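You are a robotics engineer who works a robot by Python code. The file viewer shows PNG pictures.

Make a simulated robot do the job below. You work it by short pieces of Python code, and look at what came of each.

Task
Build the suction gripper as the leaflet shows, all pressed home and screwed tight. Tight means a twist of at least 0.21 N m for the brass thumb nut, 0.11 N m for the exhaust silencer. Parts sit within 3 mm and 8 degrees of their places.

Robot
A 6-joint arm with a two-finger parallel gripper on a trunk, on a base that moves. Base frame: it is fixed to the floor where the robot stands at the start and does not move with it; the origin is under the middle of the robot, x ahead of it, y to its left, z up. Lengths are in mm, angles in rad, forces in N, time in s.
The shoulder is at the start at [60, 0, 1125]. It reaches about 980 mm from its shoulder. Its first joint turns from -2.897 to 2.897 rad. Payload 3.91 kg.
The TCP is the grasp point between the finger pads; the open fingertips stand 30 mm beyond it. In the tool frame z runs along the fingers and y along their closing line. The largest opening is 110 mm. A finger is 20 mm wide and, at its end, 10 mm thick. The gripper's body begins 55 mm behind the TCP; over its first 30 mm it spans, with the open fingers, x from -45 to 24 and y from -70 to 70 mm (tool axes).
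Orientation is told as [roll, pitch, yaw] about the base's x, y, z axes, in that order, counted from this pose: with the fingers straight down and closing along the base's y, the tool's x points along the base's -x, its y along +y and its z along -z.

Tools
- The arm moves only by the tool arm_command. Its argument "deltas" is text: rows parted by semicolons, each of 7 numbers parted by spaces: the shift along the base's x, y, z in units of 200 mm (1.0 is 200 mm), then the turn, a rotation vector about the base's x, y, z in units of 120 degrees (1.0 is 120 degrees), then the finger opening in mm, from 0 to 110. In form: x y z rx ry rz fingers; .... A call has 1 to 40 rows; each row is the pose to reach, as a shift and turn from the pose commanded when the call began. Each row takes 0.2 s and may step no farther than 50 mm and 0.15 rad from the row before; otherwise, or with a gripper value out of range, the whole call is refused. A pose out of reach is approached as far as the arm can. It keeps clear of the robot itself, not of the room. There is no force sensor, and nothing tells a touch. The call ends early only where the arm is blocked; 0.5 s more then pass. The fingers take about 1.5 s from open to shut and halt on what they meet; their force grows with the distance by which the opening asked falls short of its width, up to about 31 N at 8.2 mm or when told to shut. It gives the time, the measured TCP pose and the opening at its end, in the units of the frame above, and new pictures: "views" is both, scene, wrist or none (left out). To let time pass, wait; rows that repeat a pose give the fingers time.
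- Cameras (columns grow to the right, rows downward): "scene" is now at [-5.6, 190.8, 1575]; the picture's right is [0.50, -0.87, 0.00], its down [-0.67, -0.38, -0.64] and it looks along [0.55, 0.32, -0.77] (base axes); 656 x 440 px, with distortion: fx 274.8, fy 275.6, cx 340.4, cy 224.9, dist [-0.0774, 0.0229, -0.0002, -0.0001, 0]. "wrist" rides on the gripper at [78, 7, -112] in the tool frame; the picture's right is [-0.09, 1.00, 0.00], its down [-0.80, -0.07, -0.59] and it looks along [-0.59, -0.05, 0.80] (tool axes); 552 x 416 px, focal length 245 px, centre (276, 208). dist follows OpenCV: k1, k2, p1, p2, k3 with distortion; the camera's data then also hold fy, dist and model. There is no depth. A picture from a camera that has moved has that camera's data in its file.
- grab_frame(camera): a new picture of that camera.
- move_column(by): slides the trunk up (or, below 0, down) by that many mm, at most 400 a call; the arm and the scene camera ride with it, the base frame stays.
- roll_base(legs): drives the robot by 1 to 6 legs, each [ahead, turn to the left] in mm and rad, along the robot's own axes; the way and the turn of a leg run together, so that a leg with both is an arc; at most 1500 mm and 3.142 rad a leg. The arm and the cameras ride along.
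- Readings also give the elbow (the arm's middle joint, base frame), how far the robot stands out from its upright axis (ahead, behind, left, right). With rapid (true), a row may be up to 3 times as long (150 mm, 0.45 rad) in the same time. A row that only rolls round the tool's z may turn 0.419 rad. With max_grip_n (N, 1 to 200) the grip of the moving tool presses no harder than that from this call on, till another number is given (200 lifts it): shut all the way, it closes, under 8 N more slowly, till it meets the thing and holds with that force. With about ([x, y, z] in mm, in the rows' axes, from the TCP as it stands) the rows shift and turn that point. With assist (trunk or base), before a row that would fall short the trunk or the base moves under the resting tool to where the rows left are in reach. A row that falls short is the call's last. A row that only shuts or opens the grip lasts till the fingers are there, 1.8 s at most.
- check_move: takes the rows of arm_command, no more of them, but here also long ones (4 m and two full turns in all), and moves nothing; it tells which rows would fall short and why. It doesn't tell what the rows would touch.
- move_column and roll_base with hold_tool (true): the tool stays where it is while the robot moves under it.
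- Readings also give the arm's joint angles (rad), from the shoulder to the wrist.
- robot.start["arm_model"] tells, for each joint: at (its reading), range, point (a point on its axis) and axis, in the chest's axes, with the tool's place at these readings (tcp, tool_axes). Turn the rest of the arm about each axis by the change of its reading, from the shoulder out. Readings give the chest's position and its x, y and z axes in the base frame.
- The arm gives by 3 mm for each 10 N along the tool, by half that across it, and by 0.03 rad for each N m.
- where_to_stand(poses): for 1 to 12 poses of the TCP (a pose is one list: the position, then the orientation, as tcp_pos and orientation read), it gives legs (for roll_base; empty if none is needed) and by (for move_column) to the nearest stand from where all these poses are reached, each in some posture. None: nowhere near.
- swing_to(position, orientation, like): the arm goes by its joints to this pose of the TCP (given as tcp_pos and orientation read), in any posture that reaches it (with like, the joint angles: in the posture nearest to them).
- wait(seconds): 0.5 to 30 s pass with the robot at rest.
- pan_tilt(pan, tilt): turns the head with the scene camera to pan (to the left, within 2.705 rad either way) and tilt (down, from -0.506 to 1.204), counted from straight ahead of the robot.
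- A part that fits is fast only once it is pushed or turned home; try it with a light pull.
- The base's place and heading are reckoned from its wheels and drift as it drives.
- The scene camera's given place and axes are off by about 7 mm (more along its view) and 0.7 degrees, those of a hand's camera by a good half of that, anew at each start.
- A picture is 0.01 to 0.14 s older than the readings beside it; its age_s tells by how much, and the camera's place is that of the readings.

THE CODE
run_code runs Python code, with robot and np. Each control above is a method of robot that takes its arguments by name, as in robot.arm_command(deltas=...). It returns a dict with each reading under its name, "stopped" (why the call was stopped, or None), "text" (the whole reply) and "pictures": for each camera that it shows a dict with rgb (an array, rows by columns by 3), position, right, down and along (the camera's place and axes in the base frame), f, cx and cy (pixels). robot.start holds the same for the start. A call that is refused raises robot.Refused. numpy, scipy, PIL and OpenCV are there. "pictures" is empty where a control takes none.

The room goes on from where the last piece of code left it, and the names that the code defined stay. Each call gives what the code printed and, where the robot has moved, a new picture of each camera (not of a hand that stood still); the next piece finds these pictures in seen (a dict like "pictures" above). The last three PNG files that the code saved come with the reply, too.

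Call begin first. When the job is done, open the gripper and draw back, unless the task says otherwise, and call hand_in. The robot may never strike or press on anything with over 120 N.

Request:
begin()

```text
The code runs in /workdir/runs/start0.
t: 0.0
tcp_pos: [425.4, 66.3, 1223.3]
orientation: [0.0, -0.001, -0.001]
grip_width: 110.0
joint angles: [-0.178, -0.066, 0.0, 2.005, 0.0, 1.203, 0.178]
elbow: [70.0, 1.4, 1525.7]
trunk travel left (down, up): [-550.0, 60.0]
robot x, y, heading: [4.5, 2.0, -0.001]
stands out: [470.0, 260.0, 276.0, 263.0]
chest position: [1.0, -0.8, 1124.3]
chest axes: [[1.0, 0.0, 0.0], [0.0, 1.0, 0.0], [0.0, 0.0, 1.0]]
head pan, tilt: [0.522, 0.881]
at 0 s; pictures: scene, wrist
```

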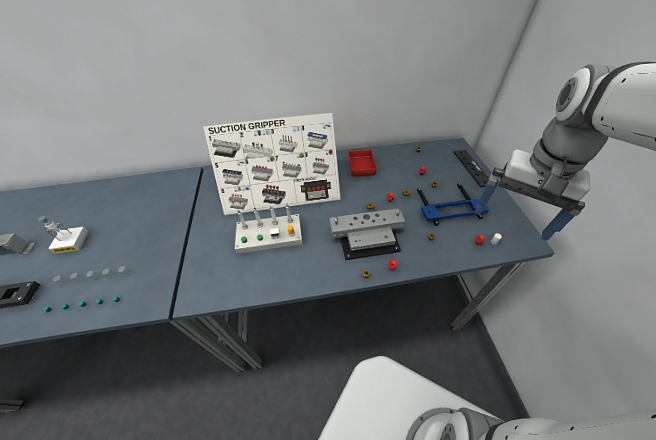

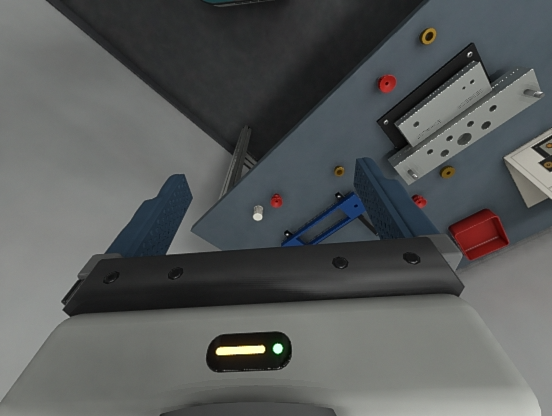

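```python
import os
for k,v in robot.start.items():
    if k!='pictures': print(k, v)
for k,v in robot.start['pictures'].items():
    print(k, {a:(b if a!='rgb' else b.shape) for a,b in v.items()})
from PIL import Image
import cv2
im=robot.start['pictures']['scene']['rgb']
Image.fromarray(im[100:300,190:530]).resize((1360,800),Image.LANCZOS).save('a.png')
print(os.listdir('.'))
```

```text
stopped None
text t: 0.0
tcp_pos: [425.4, 66.3, 1223.3]
orientation: [0.0, -0.001, -0.001]
grip_width: 110.0
joint angles: [-0.178, -0.066, 0.0, 2.005, 0.0, 1.203, 0.178]
elbow: [70.0, 1.4, 1525.7]
trunk travel left (down, up): [-550.0, 60.0]
robot x, y, heading: [4.5, 2.0, -0.001]
stands out: [470.0, 260.0, 276.0, 263.0]
chest position: [1.0, -0.8, 1124.3]
chest axes: [[1.0, 0.0, 0.0], [0.0, 1.0, 0.0], [0.0, 0.0, 1.0]]
head pan, tilt: [0.522, 0.881]
t 0.0
tcp_pos [425.4, 66.3, 1223.3]
orientation [0.0, -0.001, -0.001]
grip_width 110.0
joint angles [-0.178, -0.066, 0.0, 2.005, 0.0, 1.203, 0.178]
elbow [70.0, 1.4, 1525.7]
trunk travel left (down, up) [-550.0, 60.0]
robot x, y, heading [4.5, 2.0, -0.001]
stands out [470.0, 260.0, 276.0, 263.0]
chest position [1.0, -0.8, 1124.3]
chest axes [[1.0, 0.0, 0.0], [0.0, 1.0, 0.0], [0.0, 0.0, 1.0]]
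head pan, tilt [0.522, 0.881]
arm_model {'at': [-0.17855, -0.0658, 0.0, 2.00521, 0.0, 1.20236, 0.17855], 'range': [[-2.86234, 2.86234], [-1.46608, 2.05949], [0.0, 0.0], [0.03491, 2.56563], [-2.86234, 2.86234], [-2.00713, 2.00713], [-3.00197, 3.00197]], 'point': [[60.0, 0.0, -159.8], [59.9, 0.0, 0.2], [52.2, -1.4, 119.9], [71.2, 2.0, 401.8], [193.3, 24.0, 394.4], [424.2, 65.7, 303.8], [424.2, 65.7, 233.8]], 'axis': [[0.0, 0.0, -1.0], [-0.1776, 0.9841, 0.0], [0.0, 0.0, 0.0], [-0.1776, 0.9841, 0.0], [0.918, 0.1656, -0.3602], [-0.1776, 0.9841, -0.0001], [0.0, -0.0001, -1.0]], 'slides': [False, False, False, False, False, False, False], 'tcp': [424.2, 65.7, 98.8], 'tool_axes': [[-1.0, -0.0001, 0.0], [-0.0001, 1.0, -0.0001], [0.0, -0.0001, -1.0]]}
scene {'position': array([  -5.6,  190.8, 1575. ]), 'right': array([ 0.4984, -0.867 ,  0.    ]), 'down': array([-0.6694, -0.3848, -0.6355]), 'along': array([ 0.551 ,  0.3167, -0.7721]), 'f': 274.8, 'cx': 340.4, 'cy': 224.9, 'fy': 275.6, 'dist': array([-0.0774,  0.0229, -0.0002, -0.0001,  0.    ]), 'model': 'radial', 'age_s': 0.033, 'rgb': (440, 656, 3)}
wrist {'position': array([ 345.4,   72.9, 1335. ]), 'right': array([8.710e-02, 9.962e-01, 8.000e-04]), 'down': array([ 0.8017, -0.0704,  0.5936]), 'along': array([ 0.5914, -0.0511, -0.8048]), 'f': 244.6, 'cx': 276.0, 'cy': 208.0, 'age_s': 0.022, 'rgb': (416, 552, 3)}
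['now.json', '.link', '.new', 'a.png', '.mark', '.shown', 'printed.txt', 'pics']
at 0 s; pictures: a.png
```

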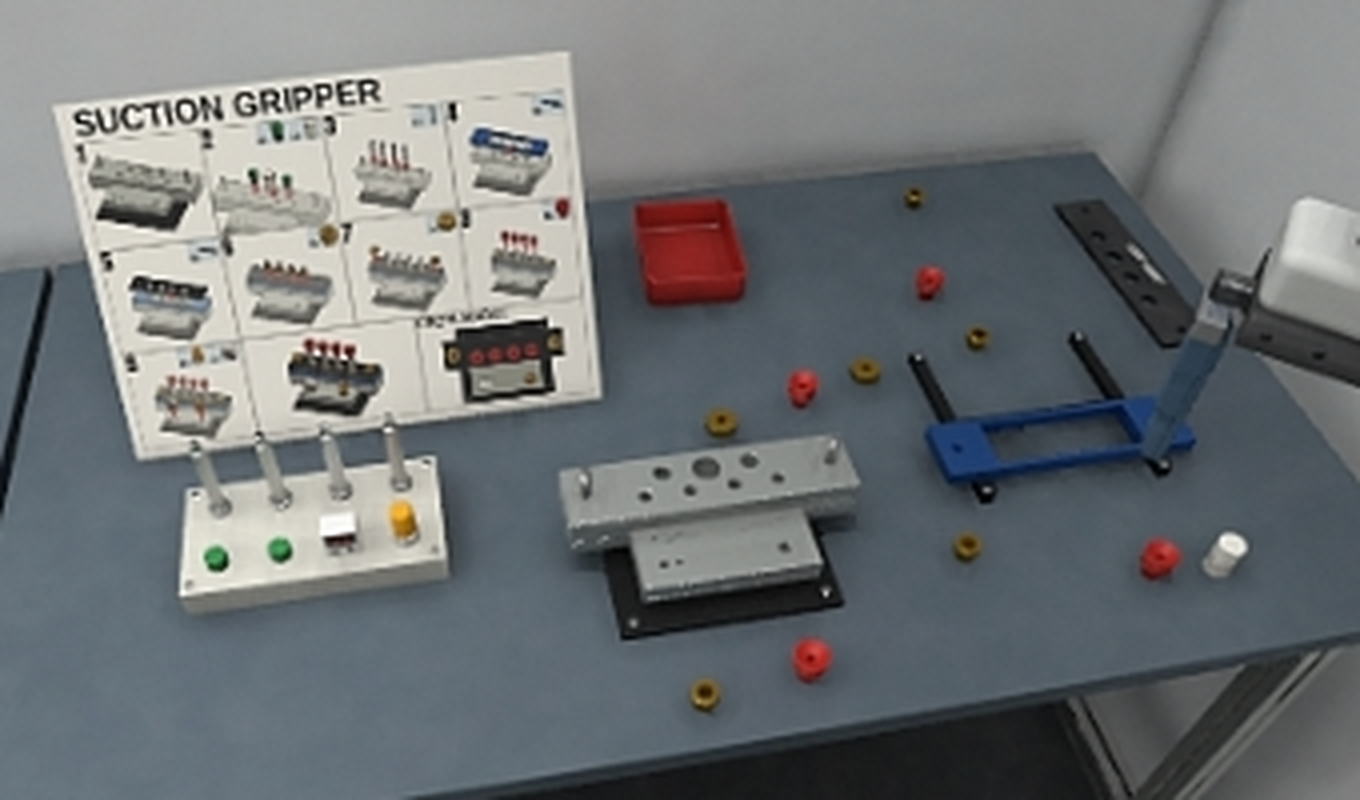

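```python
lib = r'''
import numpy as np, cv2, time
from PIL import Image, ImageDraw
from scipy.spatial.transform import Rotation as Rot
np.set_printoptions(precision=3, suppress=True, linewidth=160)
def camR(c): return np.array([c['right'],c['down'],c['along']]).T
def Kmat(c): return np.array([[c['f'],0,c['cx']],[0,c.get('fy',c['f']),c['cy']],[0,0,1.]])
def ray(c,uv):
    uv=np.array(uv,float)
    if c.get('dist') is not None:
        p=cv2.undistortPoints(uv.reshape(1,1,2),Kmat(c),np.array(c['dist'],float)).ravel()
    else: p=np.array([(uv[0]-c['cx'])/c['f'],(uv[1]-c['cy'])/c.get('fy',c['f'])])
    d=camR(c)@np.array([p[0],p[1],1]); return np.array(c['position'],float), d/np.linalg.norm(d)
def proj(c,P):
    P=np.array(P,float); q=(P.reshape(-1,3)-c['position'])@camR(c)
    d=np.array(c['dist'],float) if c.get('dist') is not None else np.zeros(5)
    r=cv2.projectPoints(q,np.zeros(3),np.zeros(3),Kmat(c),d)[0].reshape(-1,2)
    return r[0] if P.ndim==1 else r
def onz(c,uv,z):
    o,d=ray(c,uv); return o+d*(z-o[2])/d[2]
def tri(obs):
    A=np.zeros((3,3));b=np.zeros(3)
    for c,uv in obs:
        o,d=ray(c,uv); M=np.eye(3)-np.outer(d,d); A+=M;b+=M@o
    P=np.linalg.solve(A,b)
    return P,[np.round(proj(c,P)-uv,1) for c,uv in obs]
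R0=np.diag([-1.,1,-1])
def o2R(o): return Rot.from_euler('xyz',o).as_matrix()@R0
def R2o(R): return Rot.from_matrix(R@R0.T).as_euler('xyz')
def crop(im,box,s,name=None):
    if isinstance(im,dict): im=im['rgb']
    x0,y0,x1,y1=box
    I=Image.fromarray(im).crop(box).resize((int((x1-x0)*s),int((y1-y0)*s)),Image.BICUBIC)
    if name: I.save(name)
    return I
'''
open('lib.py','w').write(lib); exec(lib)
S=robot.start['pictures']['scene'];W=robot.start['pictures']['wrist']
for a,b in [((393,265),(387,84)),((366,274),(429,36)),((496,239),(258,213)),((479,240),(276,201)),((431,237),(339,171)),((553,254),(191,229))]:
    print(tri([(S,a),(W,b)]))
```

```text
(array([444.466, 264.575, 860.406]), [array([0.7, 1.4]), array([2.1, 1.5])])
(array([380.423, 322.802, 853.011]), [array([0.7, 1.5]), array([2.5, 1.7])])
(array([714.28 ,   0.919, 852.029]), [array([1.3, 1.1]), array([2. , 0.7])])
(array([692.117,  48.46 , 838.926]), [array([1.2, 1.4]), array([2.2, 1. ])])
(array([624.101, 197.632, 836.125]), [array([0.6, 1.4]), array([1.7, 1.4])])
(array([ 721.685, -164.621,  881.49 ]), [array([ 1.7, -0.1]), array([ 1.7, -0.9])])
at 0 s; pictures: none, as the robot has not moved
```

```python
for n,uv in dict(frontR=(553,254),frontL=(172,319),backL=(202,167),backR=(464,138),leafL=(224,215),leafR=(340,200),baseFL=(345,260),baseFR=(401,251),holderFL=(236,253),holderFR=(302,245),tray=(363,170),blue=(455,212),black=(470,168),nutfar=(418,150)).items():
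    print(n,onz(S,uv,845))
```

```text
frontR [ 756.721 -178.099  845.   ]
frontL [ -7.141 725.954 845.   ]
backL [ 497.563 1161.888  845.   ]
backR [1276.273  244.783  845.   ]
leafL [346.602 875.927 845.   ]
leafR [618.307 551.125 845.   ]
baseFL [399.969 407.36  845.   ]
baseFR [518.488 267.981 845.   ]
holderFL [247.427 722.6   845.   ]
holderFR [379.943 556.418 845.   ]
tray [815.925 555.264 845.   ]
blue [774.988 159.787 845.   ]
black [1059.941  168.633  845.   ]
nutfar [1066.59   404.381  845.   ]
at 0 s; pictures: none, as the robot has not moved
```

```python
r=robot.roll_base(legs=[[0,0.70]])
print(r['text'])
r=robot.pan_tilt(pan=0,tilt=1.2)
print(r['text'])
```

```text
t: 2.9
tcp_pos: [287.9, 317.9, 1223.3]
orientation: [-0.001, -0.001, 0.696]
grip_width: 110.0
joint angles: [-0.178, -0.065, 0.0, 2.005, 0.0, 1.203, 0.178]
elbow: [55.8, 39.8, 1528.7]
trunk travel left (down, up): [-550.0, 60.0]
robot x, y, heading: [5.8, -3.0, 0.695]
stands out: [471.0, 260.0, 276.0, 263.0]
chest position: [4.0, -4.2, 1124.9]
chest axes: [[0.7673, 0.6413, -0.0004], [-0.6413, 0.7673, 0.0], [0.0003, 0.0002, 1.0]]
head pan, tilt: [0.522, 0.881]
t: 4.2
tcp_pos: [287.5, 317.7, 1223.4]
orientation: [-0.001, -0.001, 0.696]
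grip_width: 110.0
joint angles: [-0.178, -0.065, 0.0, 2.005, 0.0, 1.203, 0.178]
elbow: [55.8, 39.8, 1528.7]
trunk travel left (down, up): [-550.0, 60.0]
robot x, y, heading: [5.8, -3.0, 0.695]
stands out: [470.0, 260.0, 263.0, 263.0]
chest position: [3.7, -4.4, 1124.8]
chest axes: [[0.7672, 0.6414, 0.0], [-0.6414, 0.7672, 0.0], [0.0, 0.0001, 1.0]]
head pan, tilt: [-0.002, 1.201]
at 4 s; pictures: scene, wrist
```

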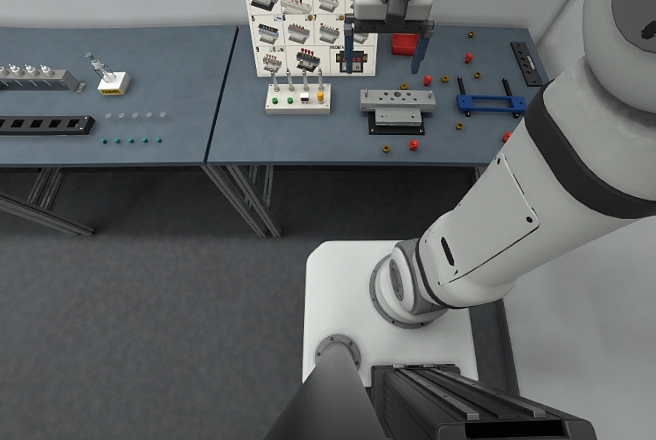

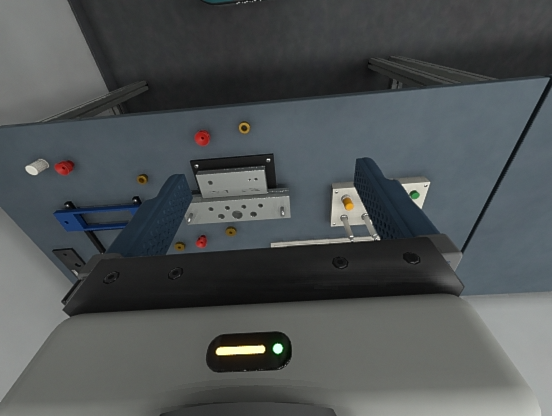

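```python
lib2 = r'''
TH=0.697
RT=Rot.from_euler('z',TH).as_matrix()   # T -> base
ST={'grip':110.}
LOG=[]
def camT(c):
    d=dict(c)
    for k in ('position','right','down','along'): d[k]=RT.T@np.array(c[k],float)
    return d
def upd(r):
    ST['r']=r; ST['p']=RT.T@np.array(r['tcp_pos']); ST['R']=RT.T@o2R(r['orientation']); ST['w']=r['grip_width']; ST['q']=np.array(r['joint angles'])
    if r.get('stopped'): print('STOPPED:',r['stopped'])
    return r
def ori(yaw=0,pitch=0,roll=0):
    # degrees; pitch>0 points fingers away from the camera side (forward at yaw 0)
    return Rot.from_euler('z',yaw,degrees=True).as_matrix()@Rot.from_euler('y',-pitch,degrees=True).as_matrix()@Rot.from_euler('x',roll,degrees=True).as_matrix()@R0
def eul(R=None):
    R=ST['R'] if R is None else R
    e=Rot.from_matrix(R@R0.T).as_euler('xyz',degrees=True); return np.array([e[2],-e[1],e[0]])
def show():
    print('t',ST['r']['t'],'p',ST['p'].round(1),'ypr',eul().round(2),'w',ST['w'],'q',ST['q'])
def rowstr(dp,rv,g):
    a=RT@np.array(dp,float)/200; b=RT@np.array(rv,float)/np.radians(120)
    return ' '.join('%.6f'%x for x in list(a)+list(b))+' %.2f'%g
def rows_for(way,step=40,rstep=0.13,g=None,hold=0):
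    # way: list of (dp, rotvec) relative to the start
    g=ST['grip'] if g is None else g
    rows=[];p0=np.zeros(3);r0=Rot.identity()
    for dp,rv in way:
        dp=np.array(dp,float); r1=Rot.from_rotvec(rv); dr=(r1*r0.inv()).as_rotvec()
        n=max(1,int(np.ceil(np.linalg.norm(dp-p0)/step-1e-6)),int(np.ceil(np.linalg.norm(dr)/rstep-1e-6)))
        for i in range(1,n+1):
            rows.append(rowstr(p0+(dp-p0)*i/n,(Rot.from_rotvec(dr*i/n)*r0).as_rotvec(),g))
        p0=dp;r0=r1
    rows+=[rows[-1]]*hold
    return rows
def rel(dp=(0,0,0),rv=(0,0,0),step=40,rstep=0.13,hold=0,**kw):
    rows=rows_for([(dp,rv)],step,rstep,hold=hold)
    assert len(rows)<=40,len(rows)
    return upd(robot.arm_command(deltas='; '.join(rows),**kw))
def chk(p=None,R=None):
    p=ST['p'] if p is None else np.array(p,float); R=ST['R'] if R is None else R
    rv=Rot.from_matrix(R@ST['R'].T).as_rotvec()
    rows=rows_for([(p-ST['p'],rv)],100,0.3)
    return robot.check_move(deltas='; '.join(rows))
def goto(p=None,R=None,step=40,rstep=0.13,fix=1,**kw):
    p=ST['p'].copy() if p is None else np.array(p,float); R=ST['R'].copy() if R is None else R
    rv=Rot.from_matrix(R@ST['R'].T).as_rotvec()
    r=rel(p-ST['p'],rv,step,rstep,**kw)
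    if r.get('stopped') : return r
    for i in range(fix):
        rv=Rot.from_matrix(R@ST['R'].T).as_rotvec(); e=p-ST['p']
        if np.linalg.norm(e)>6 or np.linalg.norm(rv)>0.05:
            print('FAR from target',e,rv, r['text']); break
        if np.linalg.norm(e)<0.3 and np.linalg.norm(rv)<0.003: break
        r=rel(e,rv,hold=1)
    return r
def grip(g,force=None,hold=0):
    ST['grip']=float(g); kw={} if force is None else {'max_grip_n':force}
    return upd(robot.arm_command(deltas='; '.join([rowstr([0,0,0],[0,0,0],g)]*(1+hold)),**kw))
def snap(cam='wrist',n=1):
    ims=[]
    for i in range(n):
        r=robot.grab_frame(camera=cam); c=camT(r['pictures'][cam]); ims.append(c['rgb'].astype(np.float32))
    c['rgb']=np.clip(np.mean(ims,0)+.5,0,255).astype(np.uint8)
    c['tp']=ST['p'].copy(); c['tR']=ST['R'].copy(); c['w']=ST['w']
    LOG.append(c); c['id']=len(LOG)-1
    return c
'''
open('lib2.py','w').write(lib2); exec(lib2)
upd(robot.roll_base(legs=[[130,0]]))
upd(robot.pan_tilt(pan=-0.1,tilt=0.85)); show(); print(ST['r']['text'])
s=snap('scene',4)
crop(s,(150,100,600,320),3,'a.png')
```

```text
t 7.4 p [ 559.3   62.9 1223.3] ypr [ 0.29 -0.06  0.06] w 110.0 q [-0.178 -0.065  0.     2.005  0.     1.203  0.178]
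t: 7.4
tcp_pos: [388.5, 407.3, 1223.3]
orientation: [0.001, 0.001, 0.702]
grip_width: 110.0
joint angles: [-0.178, -0.065, 0.0, 2.005, 0.0, 1.203, 0.178]
elbow: [162.8, 129.0, 1526.8]
trunk travel left (down, up): [-550.0, 60.0]
robot x, y, heading: [105.4, 85.6, 0.704]
stands out: [470.0, 260.0, 263.0, 263.0]
chest position: [106.1, 82.7, 1125.4]
chest axes: [[0.7633, 0.646, -0.0001], [-0.646, 0.7633, 0.0], [0.0, 0.0001, 1.0]]
head pan, tilt: [-0.099, 0.85]
at 7 s; pictures: scene, wrist, a.png
```

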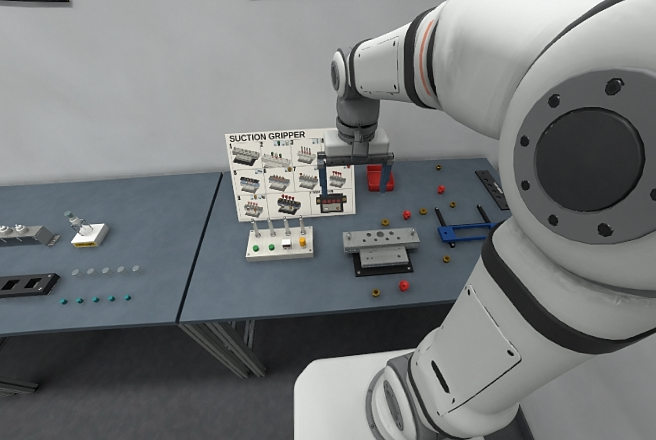

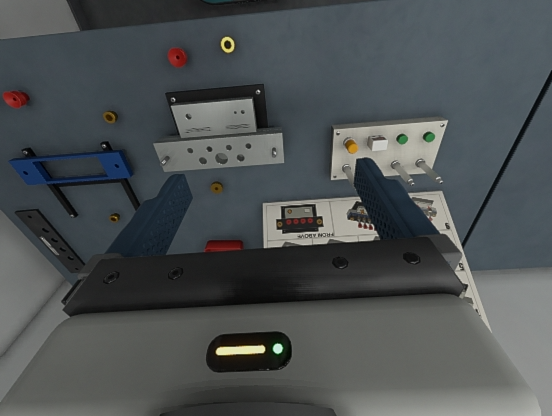

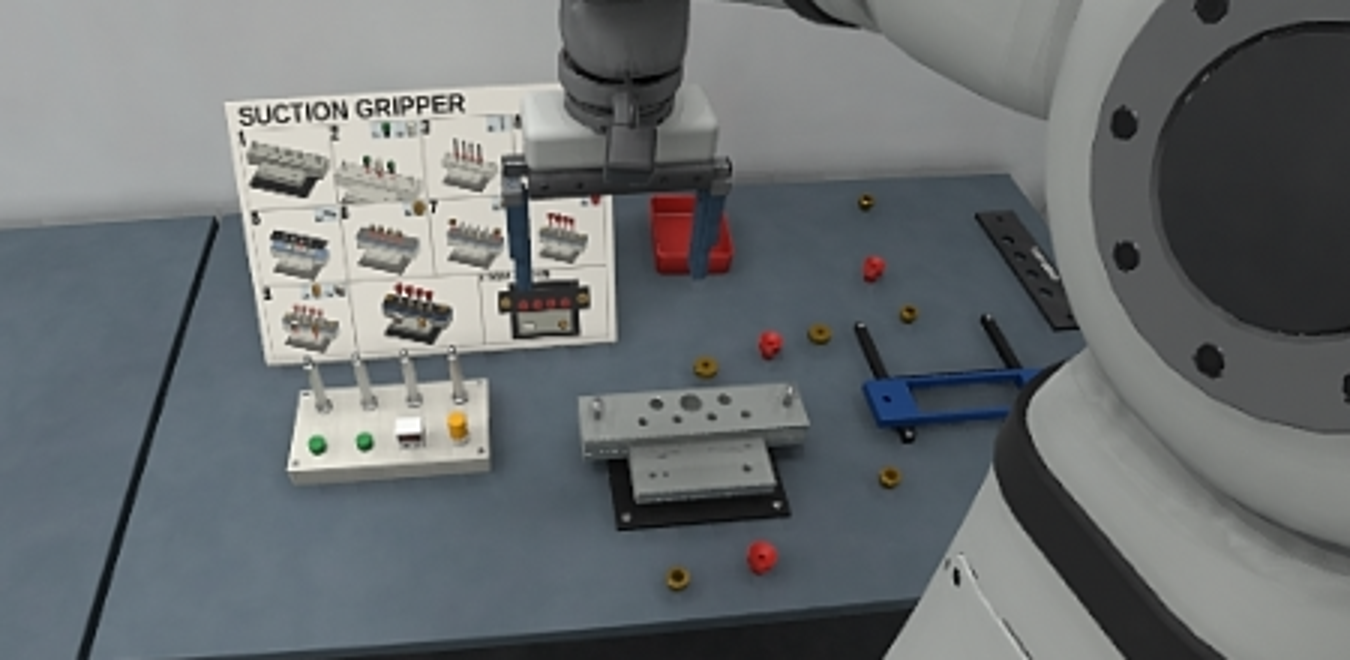

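```python
w=snap()
S0=camT(S)
print(tri([(S0,(203.7,126)),(s,(225.3,133.7))]))
print(tri([(S0,(224,215)),(s,(239,221.5)),(w,(443,191))]))
print(tri([(S0,(340.5,200)),(s,(355.5,214)),(w,(263,203))]))
for uv in [(332.5,113)]:
    o,d=ray(S0,uv)
    for z in (1050,1080,1100,1120): print(o+d*(z-o[2])/d[2])
```

```text
(array([1400.313,  589.417,  880.042]), [array([0.6, 0.3]), array([-0.6, -0.4])])
(array([835.705, 446.915, 836.793]), [array([ 1.5, -0.1]), array([-1.,  1.]), array([1. , 1.4])])
(array([822.398,  16.883, 850.707]), [array([ 2.1, -0.4]), array([0. , 0.4]), array([3.2, 0.3])])
[1087.639    8.528 1050.   ]
[1032.242   16.606 1080.   ]
[ 995.31    21.992 1100.   ]
[ 958.379   27.377 1120.   ]
at 7 s; pictures: none, as the robot has not moved
```

```python
CAM=np.array([78,7,-112.])
def tcp_for_cam(cpos,R): return np.array(cpos,float)-R@CAM
R=ori(0,45); p=tcp_for_cam([617,232,1160],R); print(p)
print(chk(p,R)['text'])
```

```text
[ 751.35   225.    1135.958]
every row is in reach
at 7 s; pictures: scene, wrist
```

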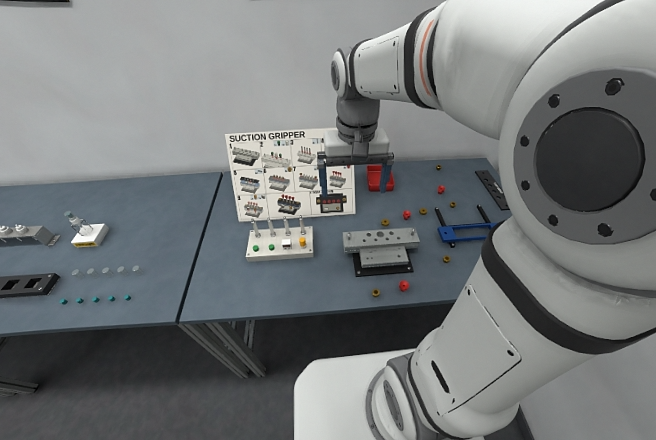

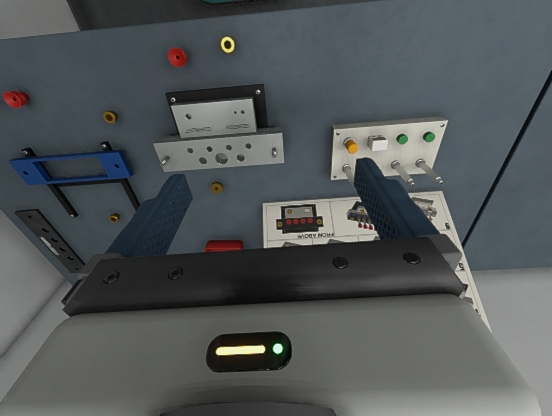

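```python
goto(p,R); show()
w1=snap(n=4)
Image.fromarray(w1['rgb'][::-1,::-1]).resize((1656,1248),Image.BICUBIC).save('a.png')
```

```text
t 9.7 p [ 747.7  229.5 1136.8] ypr [-0.   44.98  0.  ] w 110.0 q [-0.513  0.325  0.     1.948 -1.183  0.389  1.539]
at 10 s; pictures: scene, wrist, a.png
```

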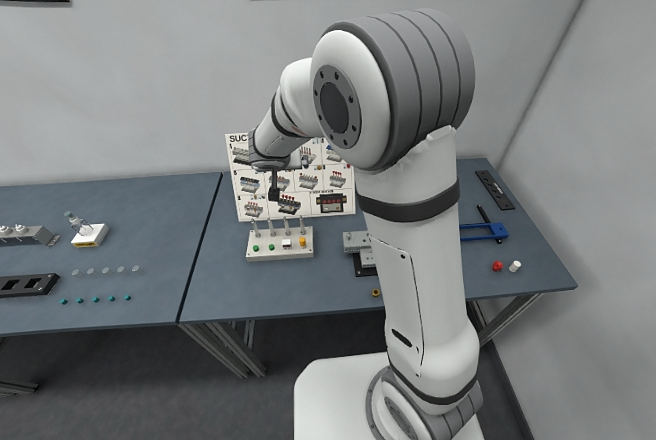

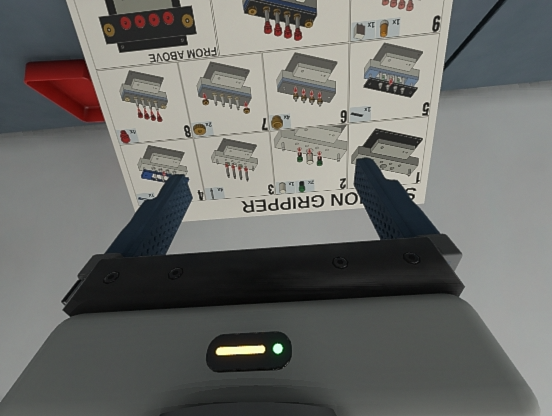

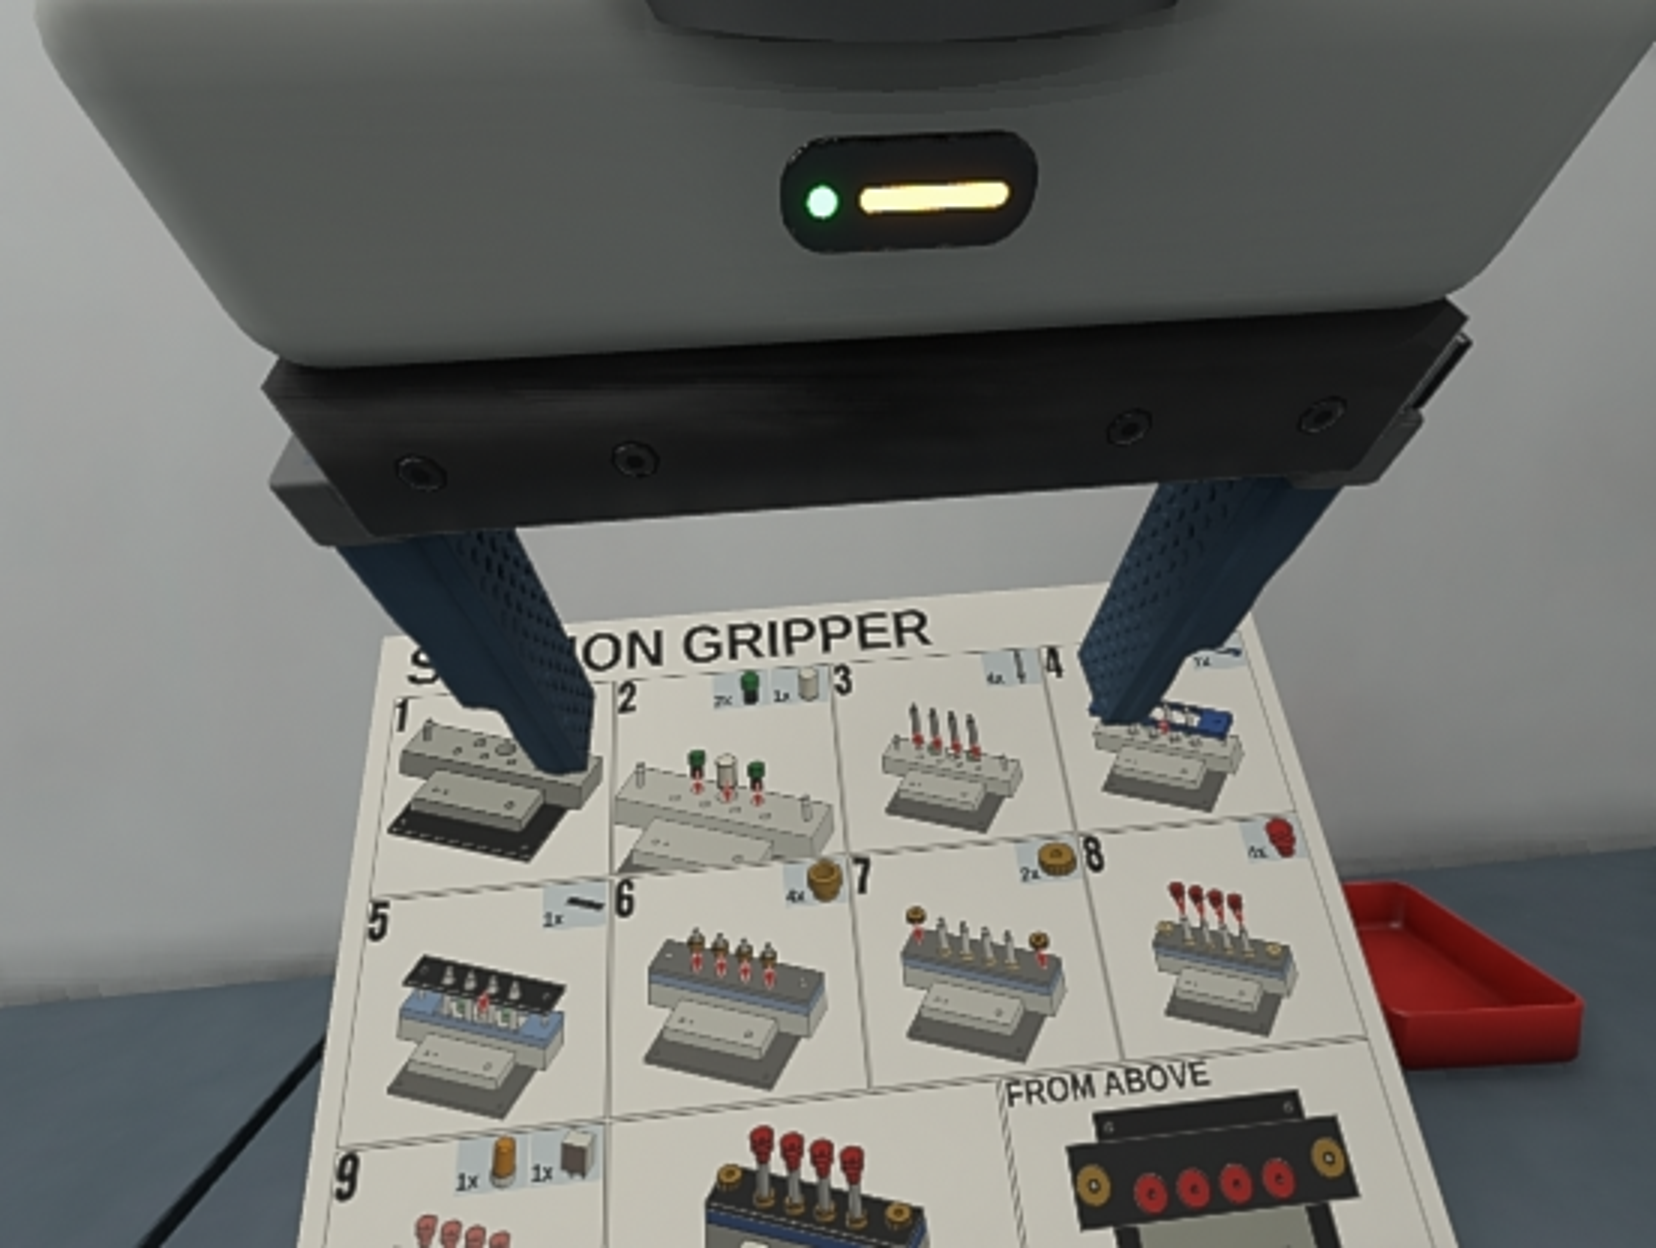

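```python
print(tri([(S0,(203.7,126)),(s,(225.3,133.7)),(w1,(423.5,203.5))]))
for i in range(4):
    e=p-ST['p']; print('err',e); rel(e,hold=1); show(); print(ST['r']['robot x, y, heading'],ST['r']['chest position'])
for i in range(3):
    upd(robot.wait(seconds=0.5)); show()
```

```text
(array([ 984.605,  440.483, 1109.767]), [array([ 2.1, -1.1]), array([-0.7, -0.2]), array([ 4.2, -2.1])])
err [ 3.67  -4.467 -0.842]
t 10.3 p [ 753.2  223.  1137.7] ypr [-0.11 44.98 -0.  ] w 110.0 q [-0.499  0.328  0.     1.941 -1.175  0.38   1.522]
[105.4, 85.6, 0.704] [106.0, 82.8, 1125.4]
err [-1.872  1.998 -1.742]
t 10.9 p [ 750.7  227.  1134.3] ypr [-0.11 44.92  0.  ] w 110.0 q [-0.508  0.33   0.     1.944 -1.189  0.386  1.541]
[105.4, 85.6, 0.704] [106.1, 82.8, 1125.4]
err [ 0.68  -1.964  1.658]
t 11.4 p [ 751.9  224.9 1136.5] ypr [-0.11 44.92  0.11] w 110.0 q [-0.504  0.33   0.     1.941 -1.176  0.384  1.525]
[105.4, 85.6, 0.704] [106.2, 82.7, 1125.4]
err [-0.57   0.126 -0.542]
t 12.1 p [ 752.4  226.1 1135.1] ypr [-0.11 44.92  0.11] w 110.0 q [-0.504  0.332  0.     1.943 -1.183  0.384  1.534]
[105.4, 85.6, 0.704] [106.2, 82.8, 1125.4]
t 12.6 p [ 752.4  226.1 1135. ] ypr [-0.11 44.92  0.11] w 110.0 q [-0.504  0.332  0.     1.943 -1.183  0.384  1.534]
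t 13.1 p [ 752.4  226.1 1135.1] ypr [-0.11 44.92  0.11] w 110.0 q [-0.504  0.332  0.     1.943 -1.183  0.384  1.534]
t 13.6 p [ 752.4  226.1 1135.1] ypr [-0.11 44.92  0.11] w 110.0 q [-0.504  0.332  0.     1.943 -1.183  0.384  1.534]
at 14 s; pictures: scene, wrist
```

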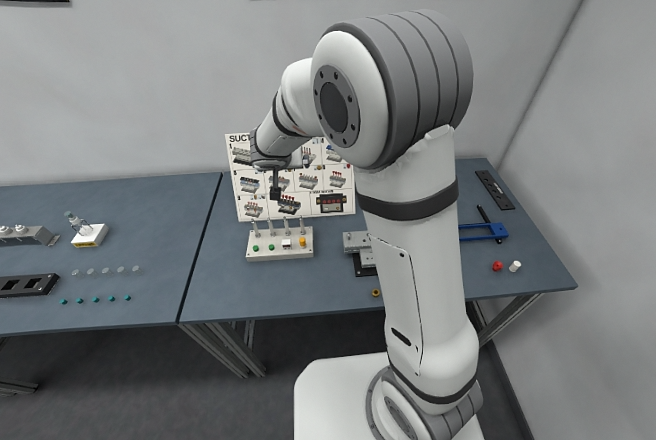

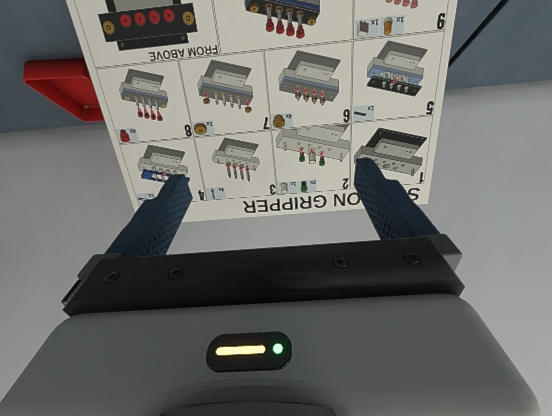

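```python
L0=np.array([830,447,846.]); Ls=np.array([0.505,0,0.863]); Lv=np.array([-0.02,-1,0.]); Ln=np.cross(Lv,Ls); print(Ln)
def leaf(c,a0,a1,s0,s1,sc=5):
    A,B=np.meshgrid(np.arange(a0,a1,1/sc),np.arange(s1,s0,-1/sc))
    P=L0+A[...,None]*Lv+B[...,None]*Ls
    q=(P-c['position'])@camR(c)
    mx=(c['cx']+c['f']*q[...,0]/q[...,2]).astype(np.float32); my=(c['cy']+c['f']*q[...,1]/q[...,2]).astype(np.float32)
    return cv2.remap(c['rgb'],mx,my,cv2.INTER_LANCZOS4)
LF={}
R=ori(0,55)
for key,(a,sv) in dict(r1a=(120,215),r1b=(310,215),r2b=(310,130),r2a=(120,130)).items():
    cp=L0+a*Lv+sv*Ls+182*Ln
    p=tcp_for_cam(cp,R)
    t=chk(p,R)['text']
    if 'every row' not in t: print(t); break
    goto(p,R,fix=0); upd(robot.wait(seconds=0.5)); show(); LF[key]=snap(n=4)
Image.fromarray(leaf(LF['r1a'],10,230,165,290,7)).save('a.png')
Image.fromarray(leaf(LF['r1b'],200,420,165,290,7)).save('b.png')
```

```text
[-0.863  0.017  0.505]
t 15.6 p [ 911.1  320.9 1125.2] ypr [ 0.34 55.   -0.46] w 110.0 q [-0.531  0.745  0.     1.346 -1.232  0.464  1.52 ]
t 17.7 p [ 920.5  133.4 1120.9] ypr [ 0.17 55.23  0.  ] w 110.0 q [-0.236  0.6    0.     1.625 -1.737  0.195  1.878]
t 19.2 p [ 865.1  135.2 1049.8] ypr [ 0.11 55.12  0.11] w 110.0 q [-0.264  0.609  0.     1.857 -2.452  0.346  2.637]
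t 21.1 p [ 876.3  321.4 1050.1] ypr [-0.   55.   -0.06] w 110.0 q [-0.56   0.77   0.     1.525 -1.637  0.457  1.995]
at 21 s; pictures: scene, wrist, a.png, b.png
```

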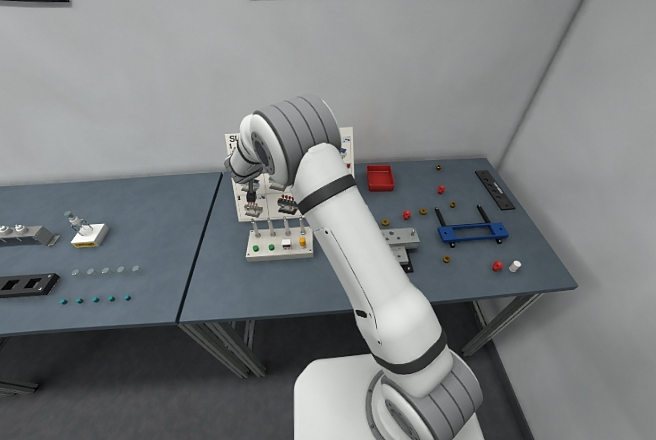

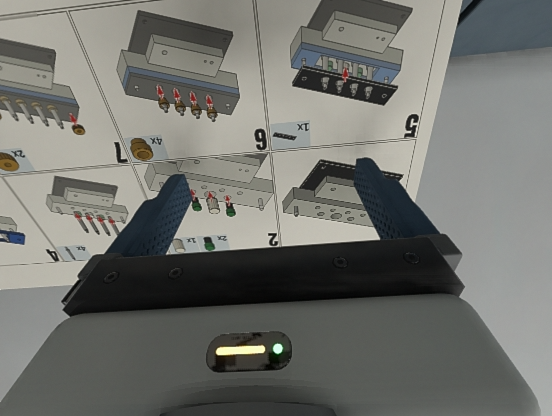

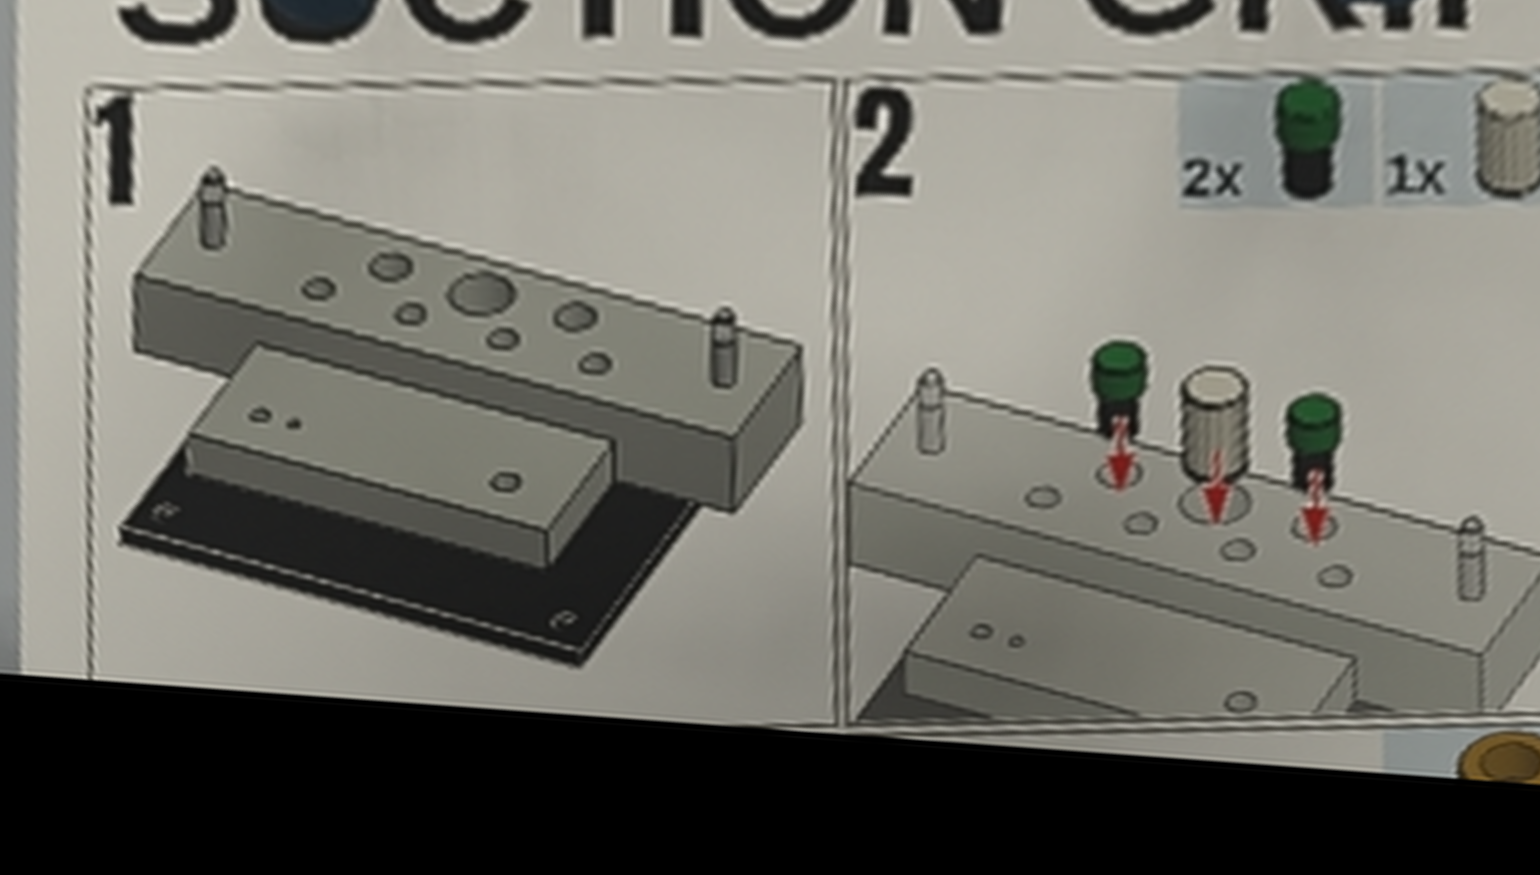

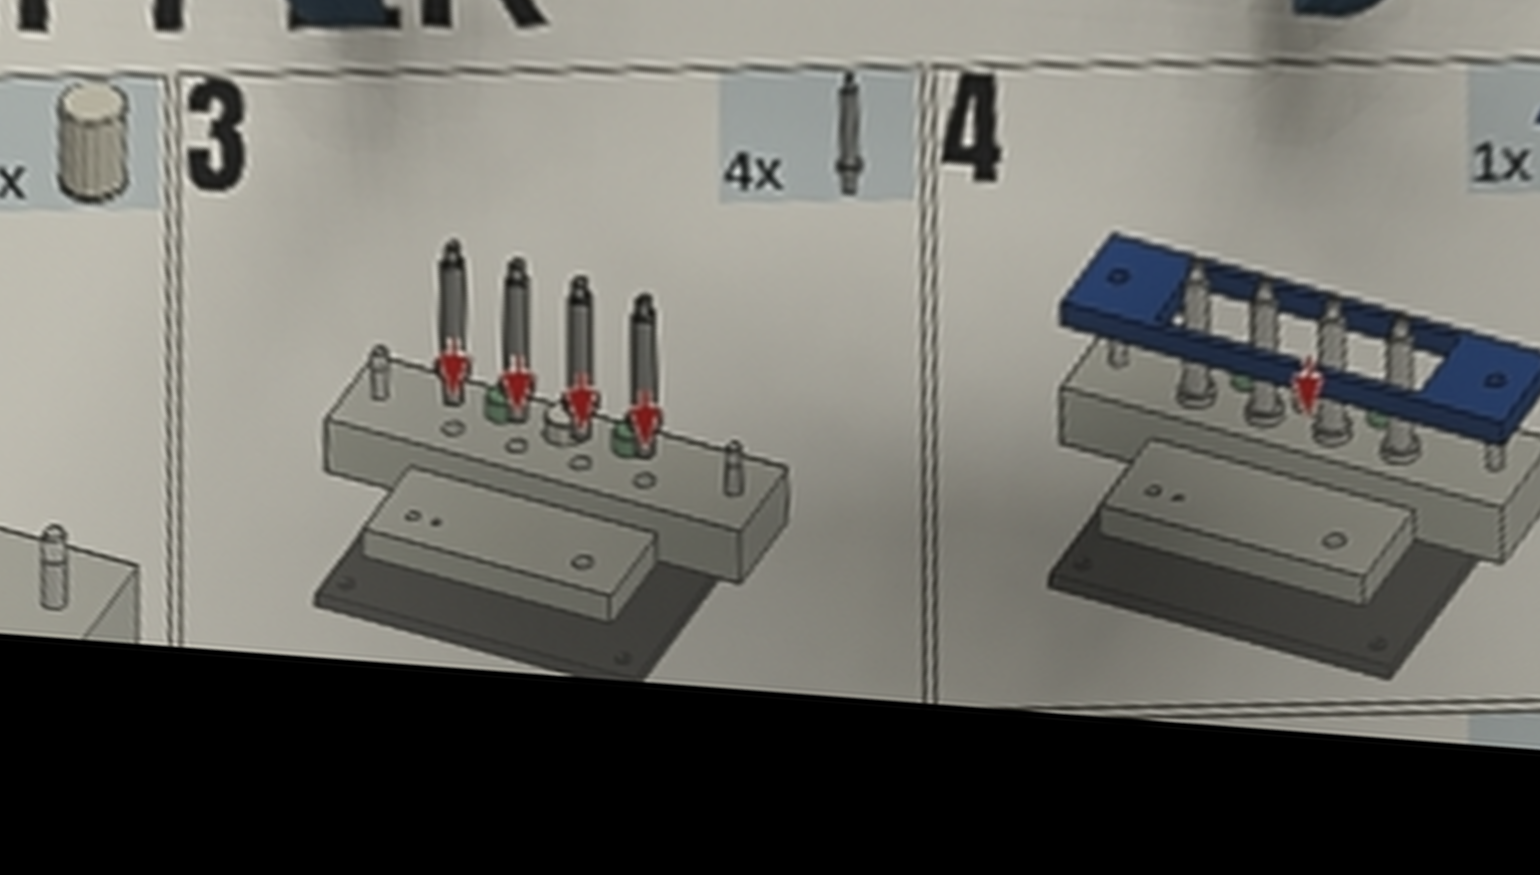

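```python
Image.fromarray(leaf(LF['r2a'],10,230,85,195,7)).save('a.png')
Image.fromarray(leaf(LF['r2b'],210,440,85,195,7)).save('b.png')
Image.fromarray(leaf(LF['r1b'],300,440,170,290,7)).save('c.png')
```

```text
at 21 s; pictures: a.png, b.png, c.png
```

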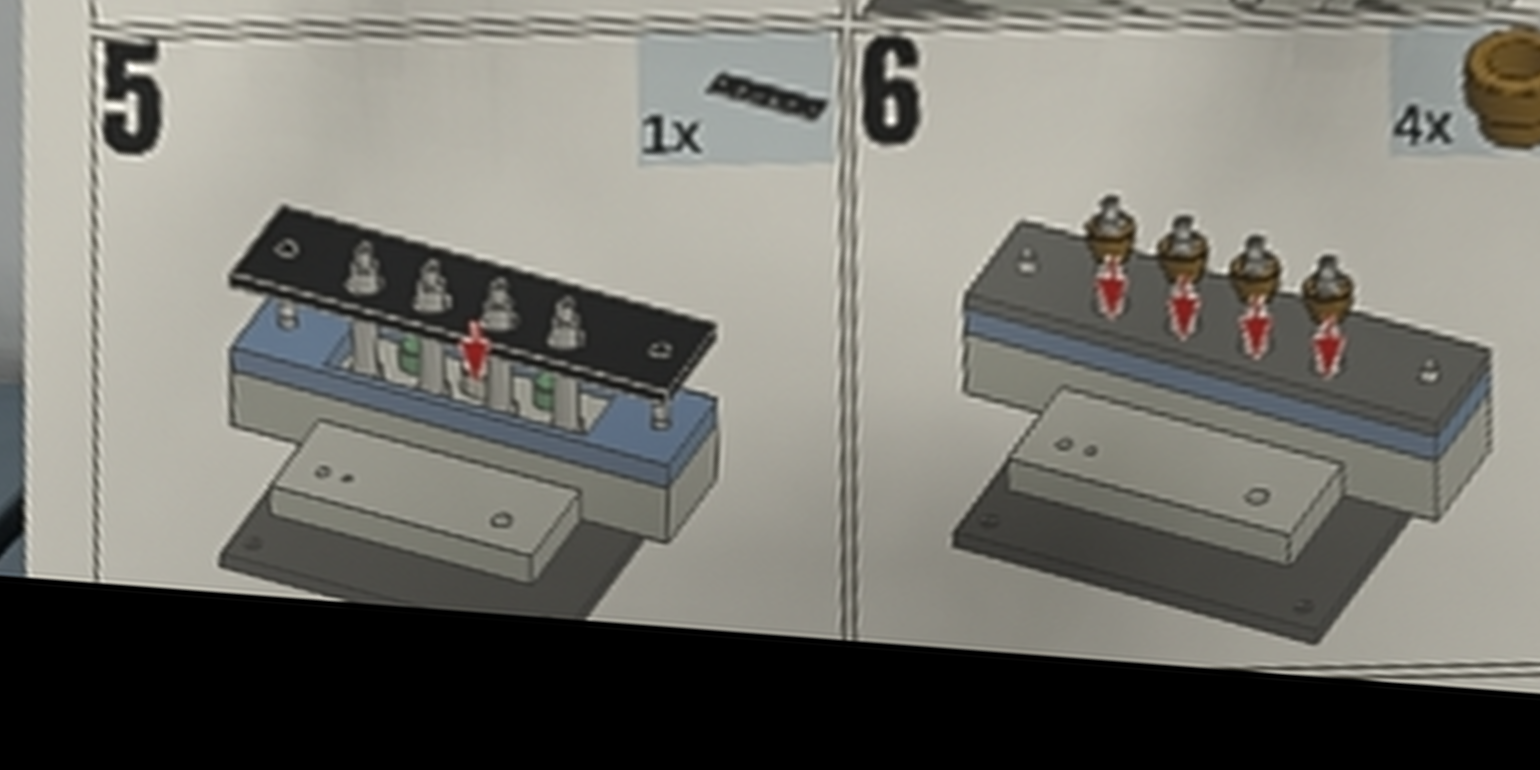

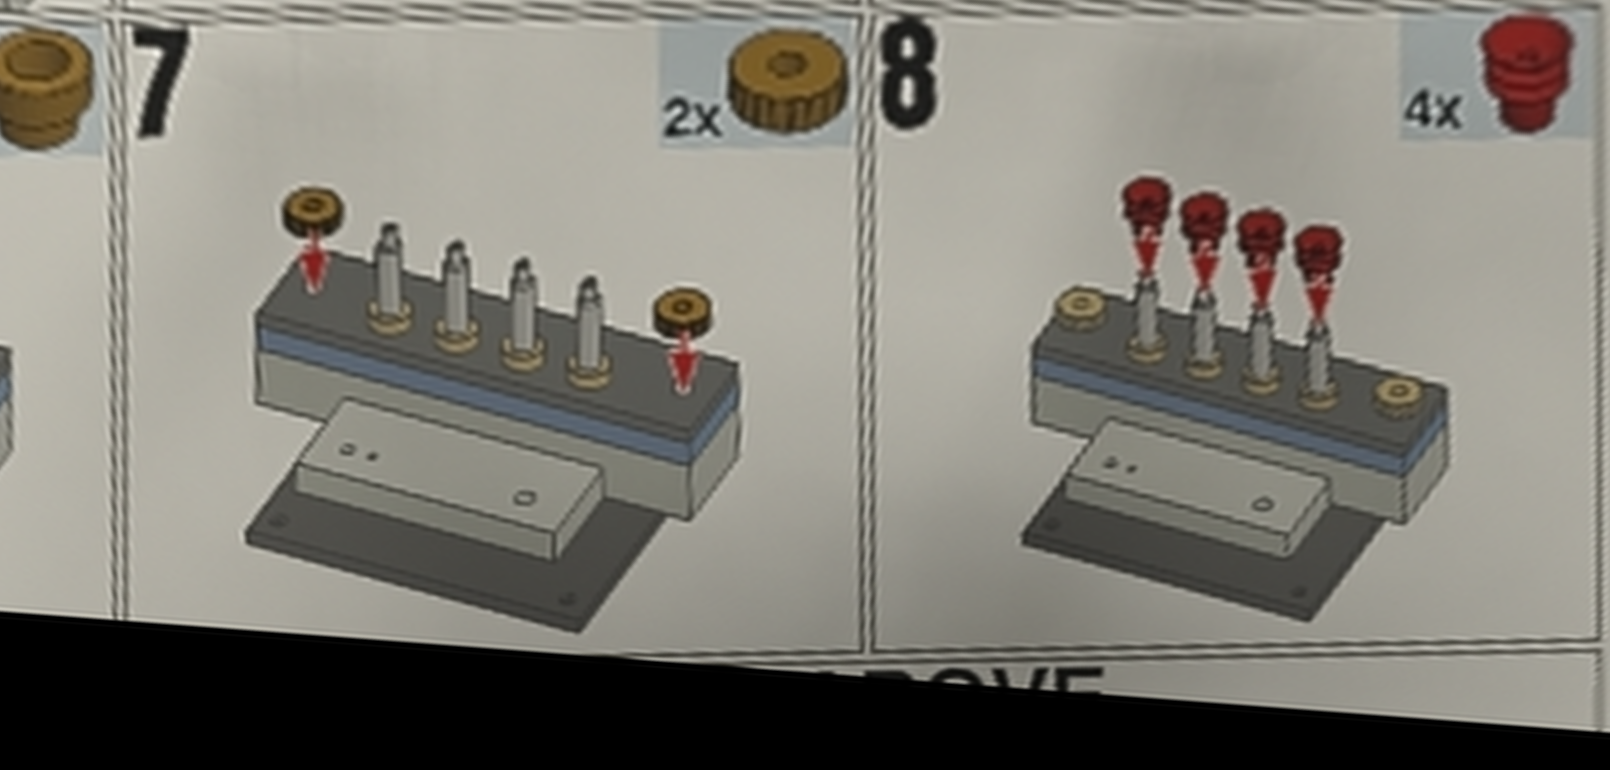

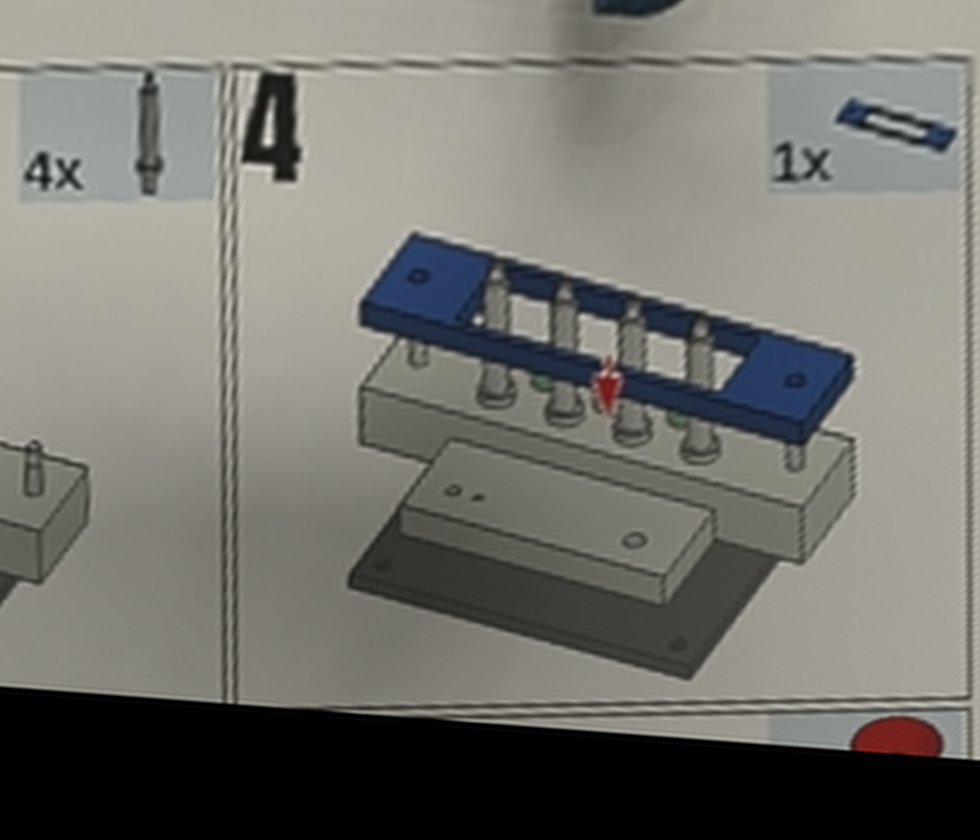

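```python
goto(ST['p']+np.array([-40,0,30]),fix=0)
R=ori(0,33)
for key,v in dict(r3a=370,r3b=235,r3c=100).items():
    p=tcp_for_cam([728,v,1045],R)
    t=chk(p,R)['text']
    if 'every row' not in t: print(t); break
    goto(p,R,fix=0); upd(robot.wait(seconds=0.5)); show(); print(p); LF[key]=snap(n=4)
Image.fromarray(leaf(LF['r3a'],10,150,0,105,9)).save('a.png')
Image.fromarray(leaf(LF['r3b'],130,290,0,105,9)).save('b.png')
Image.fromarray(leaf(LF['r3c'],270,430,0,105,9)).save('c.png')
```

```text
t 23.5 p [854.1 363.8 992.6] ypr [-0.17 32.77 -0.17] w 110.0 q [-0.588  0.899  0.     1.279 -0.611  0.564  1.056]
[854.416 363.    993.551]
t 25.2 p [856.9 227.9 994.5] ypr [-0.23 32.83  0.  ] w 110.0 q [-0.394  0.754  0.     1.562 -0.653  0.36   0.965]
[854.416 228.    993.551]
t 26.9 p [852.6  92.6 998.1] ypr [ 0.29 33.29 -0.11] w 110.0 q [-0.169  0.665  0.     1.733 -0.513  0.192  0.648]
[854.416  93.    993.551]
at 27 s; pictures: scene, wrist, a.png, b.png, c.png
```

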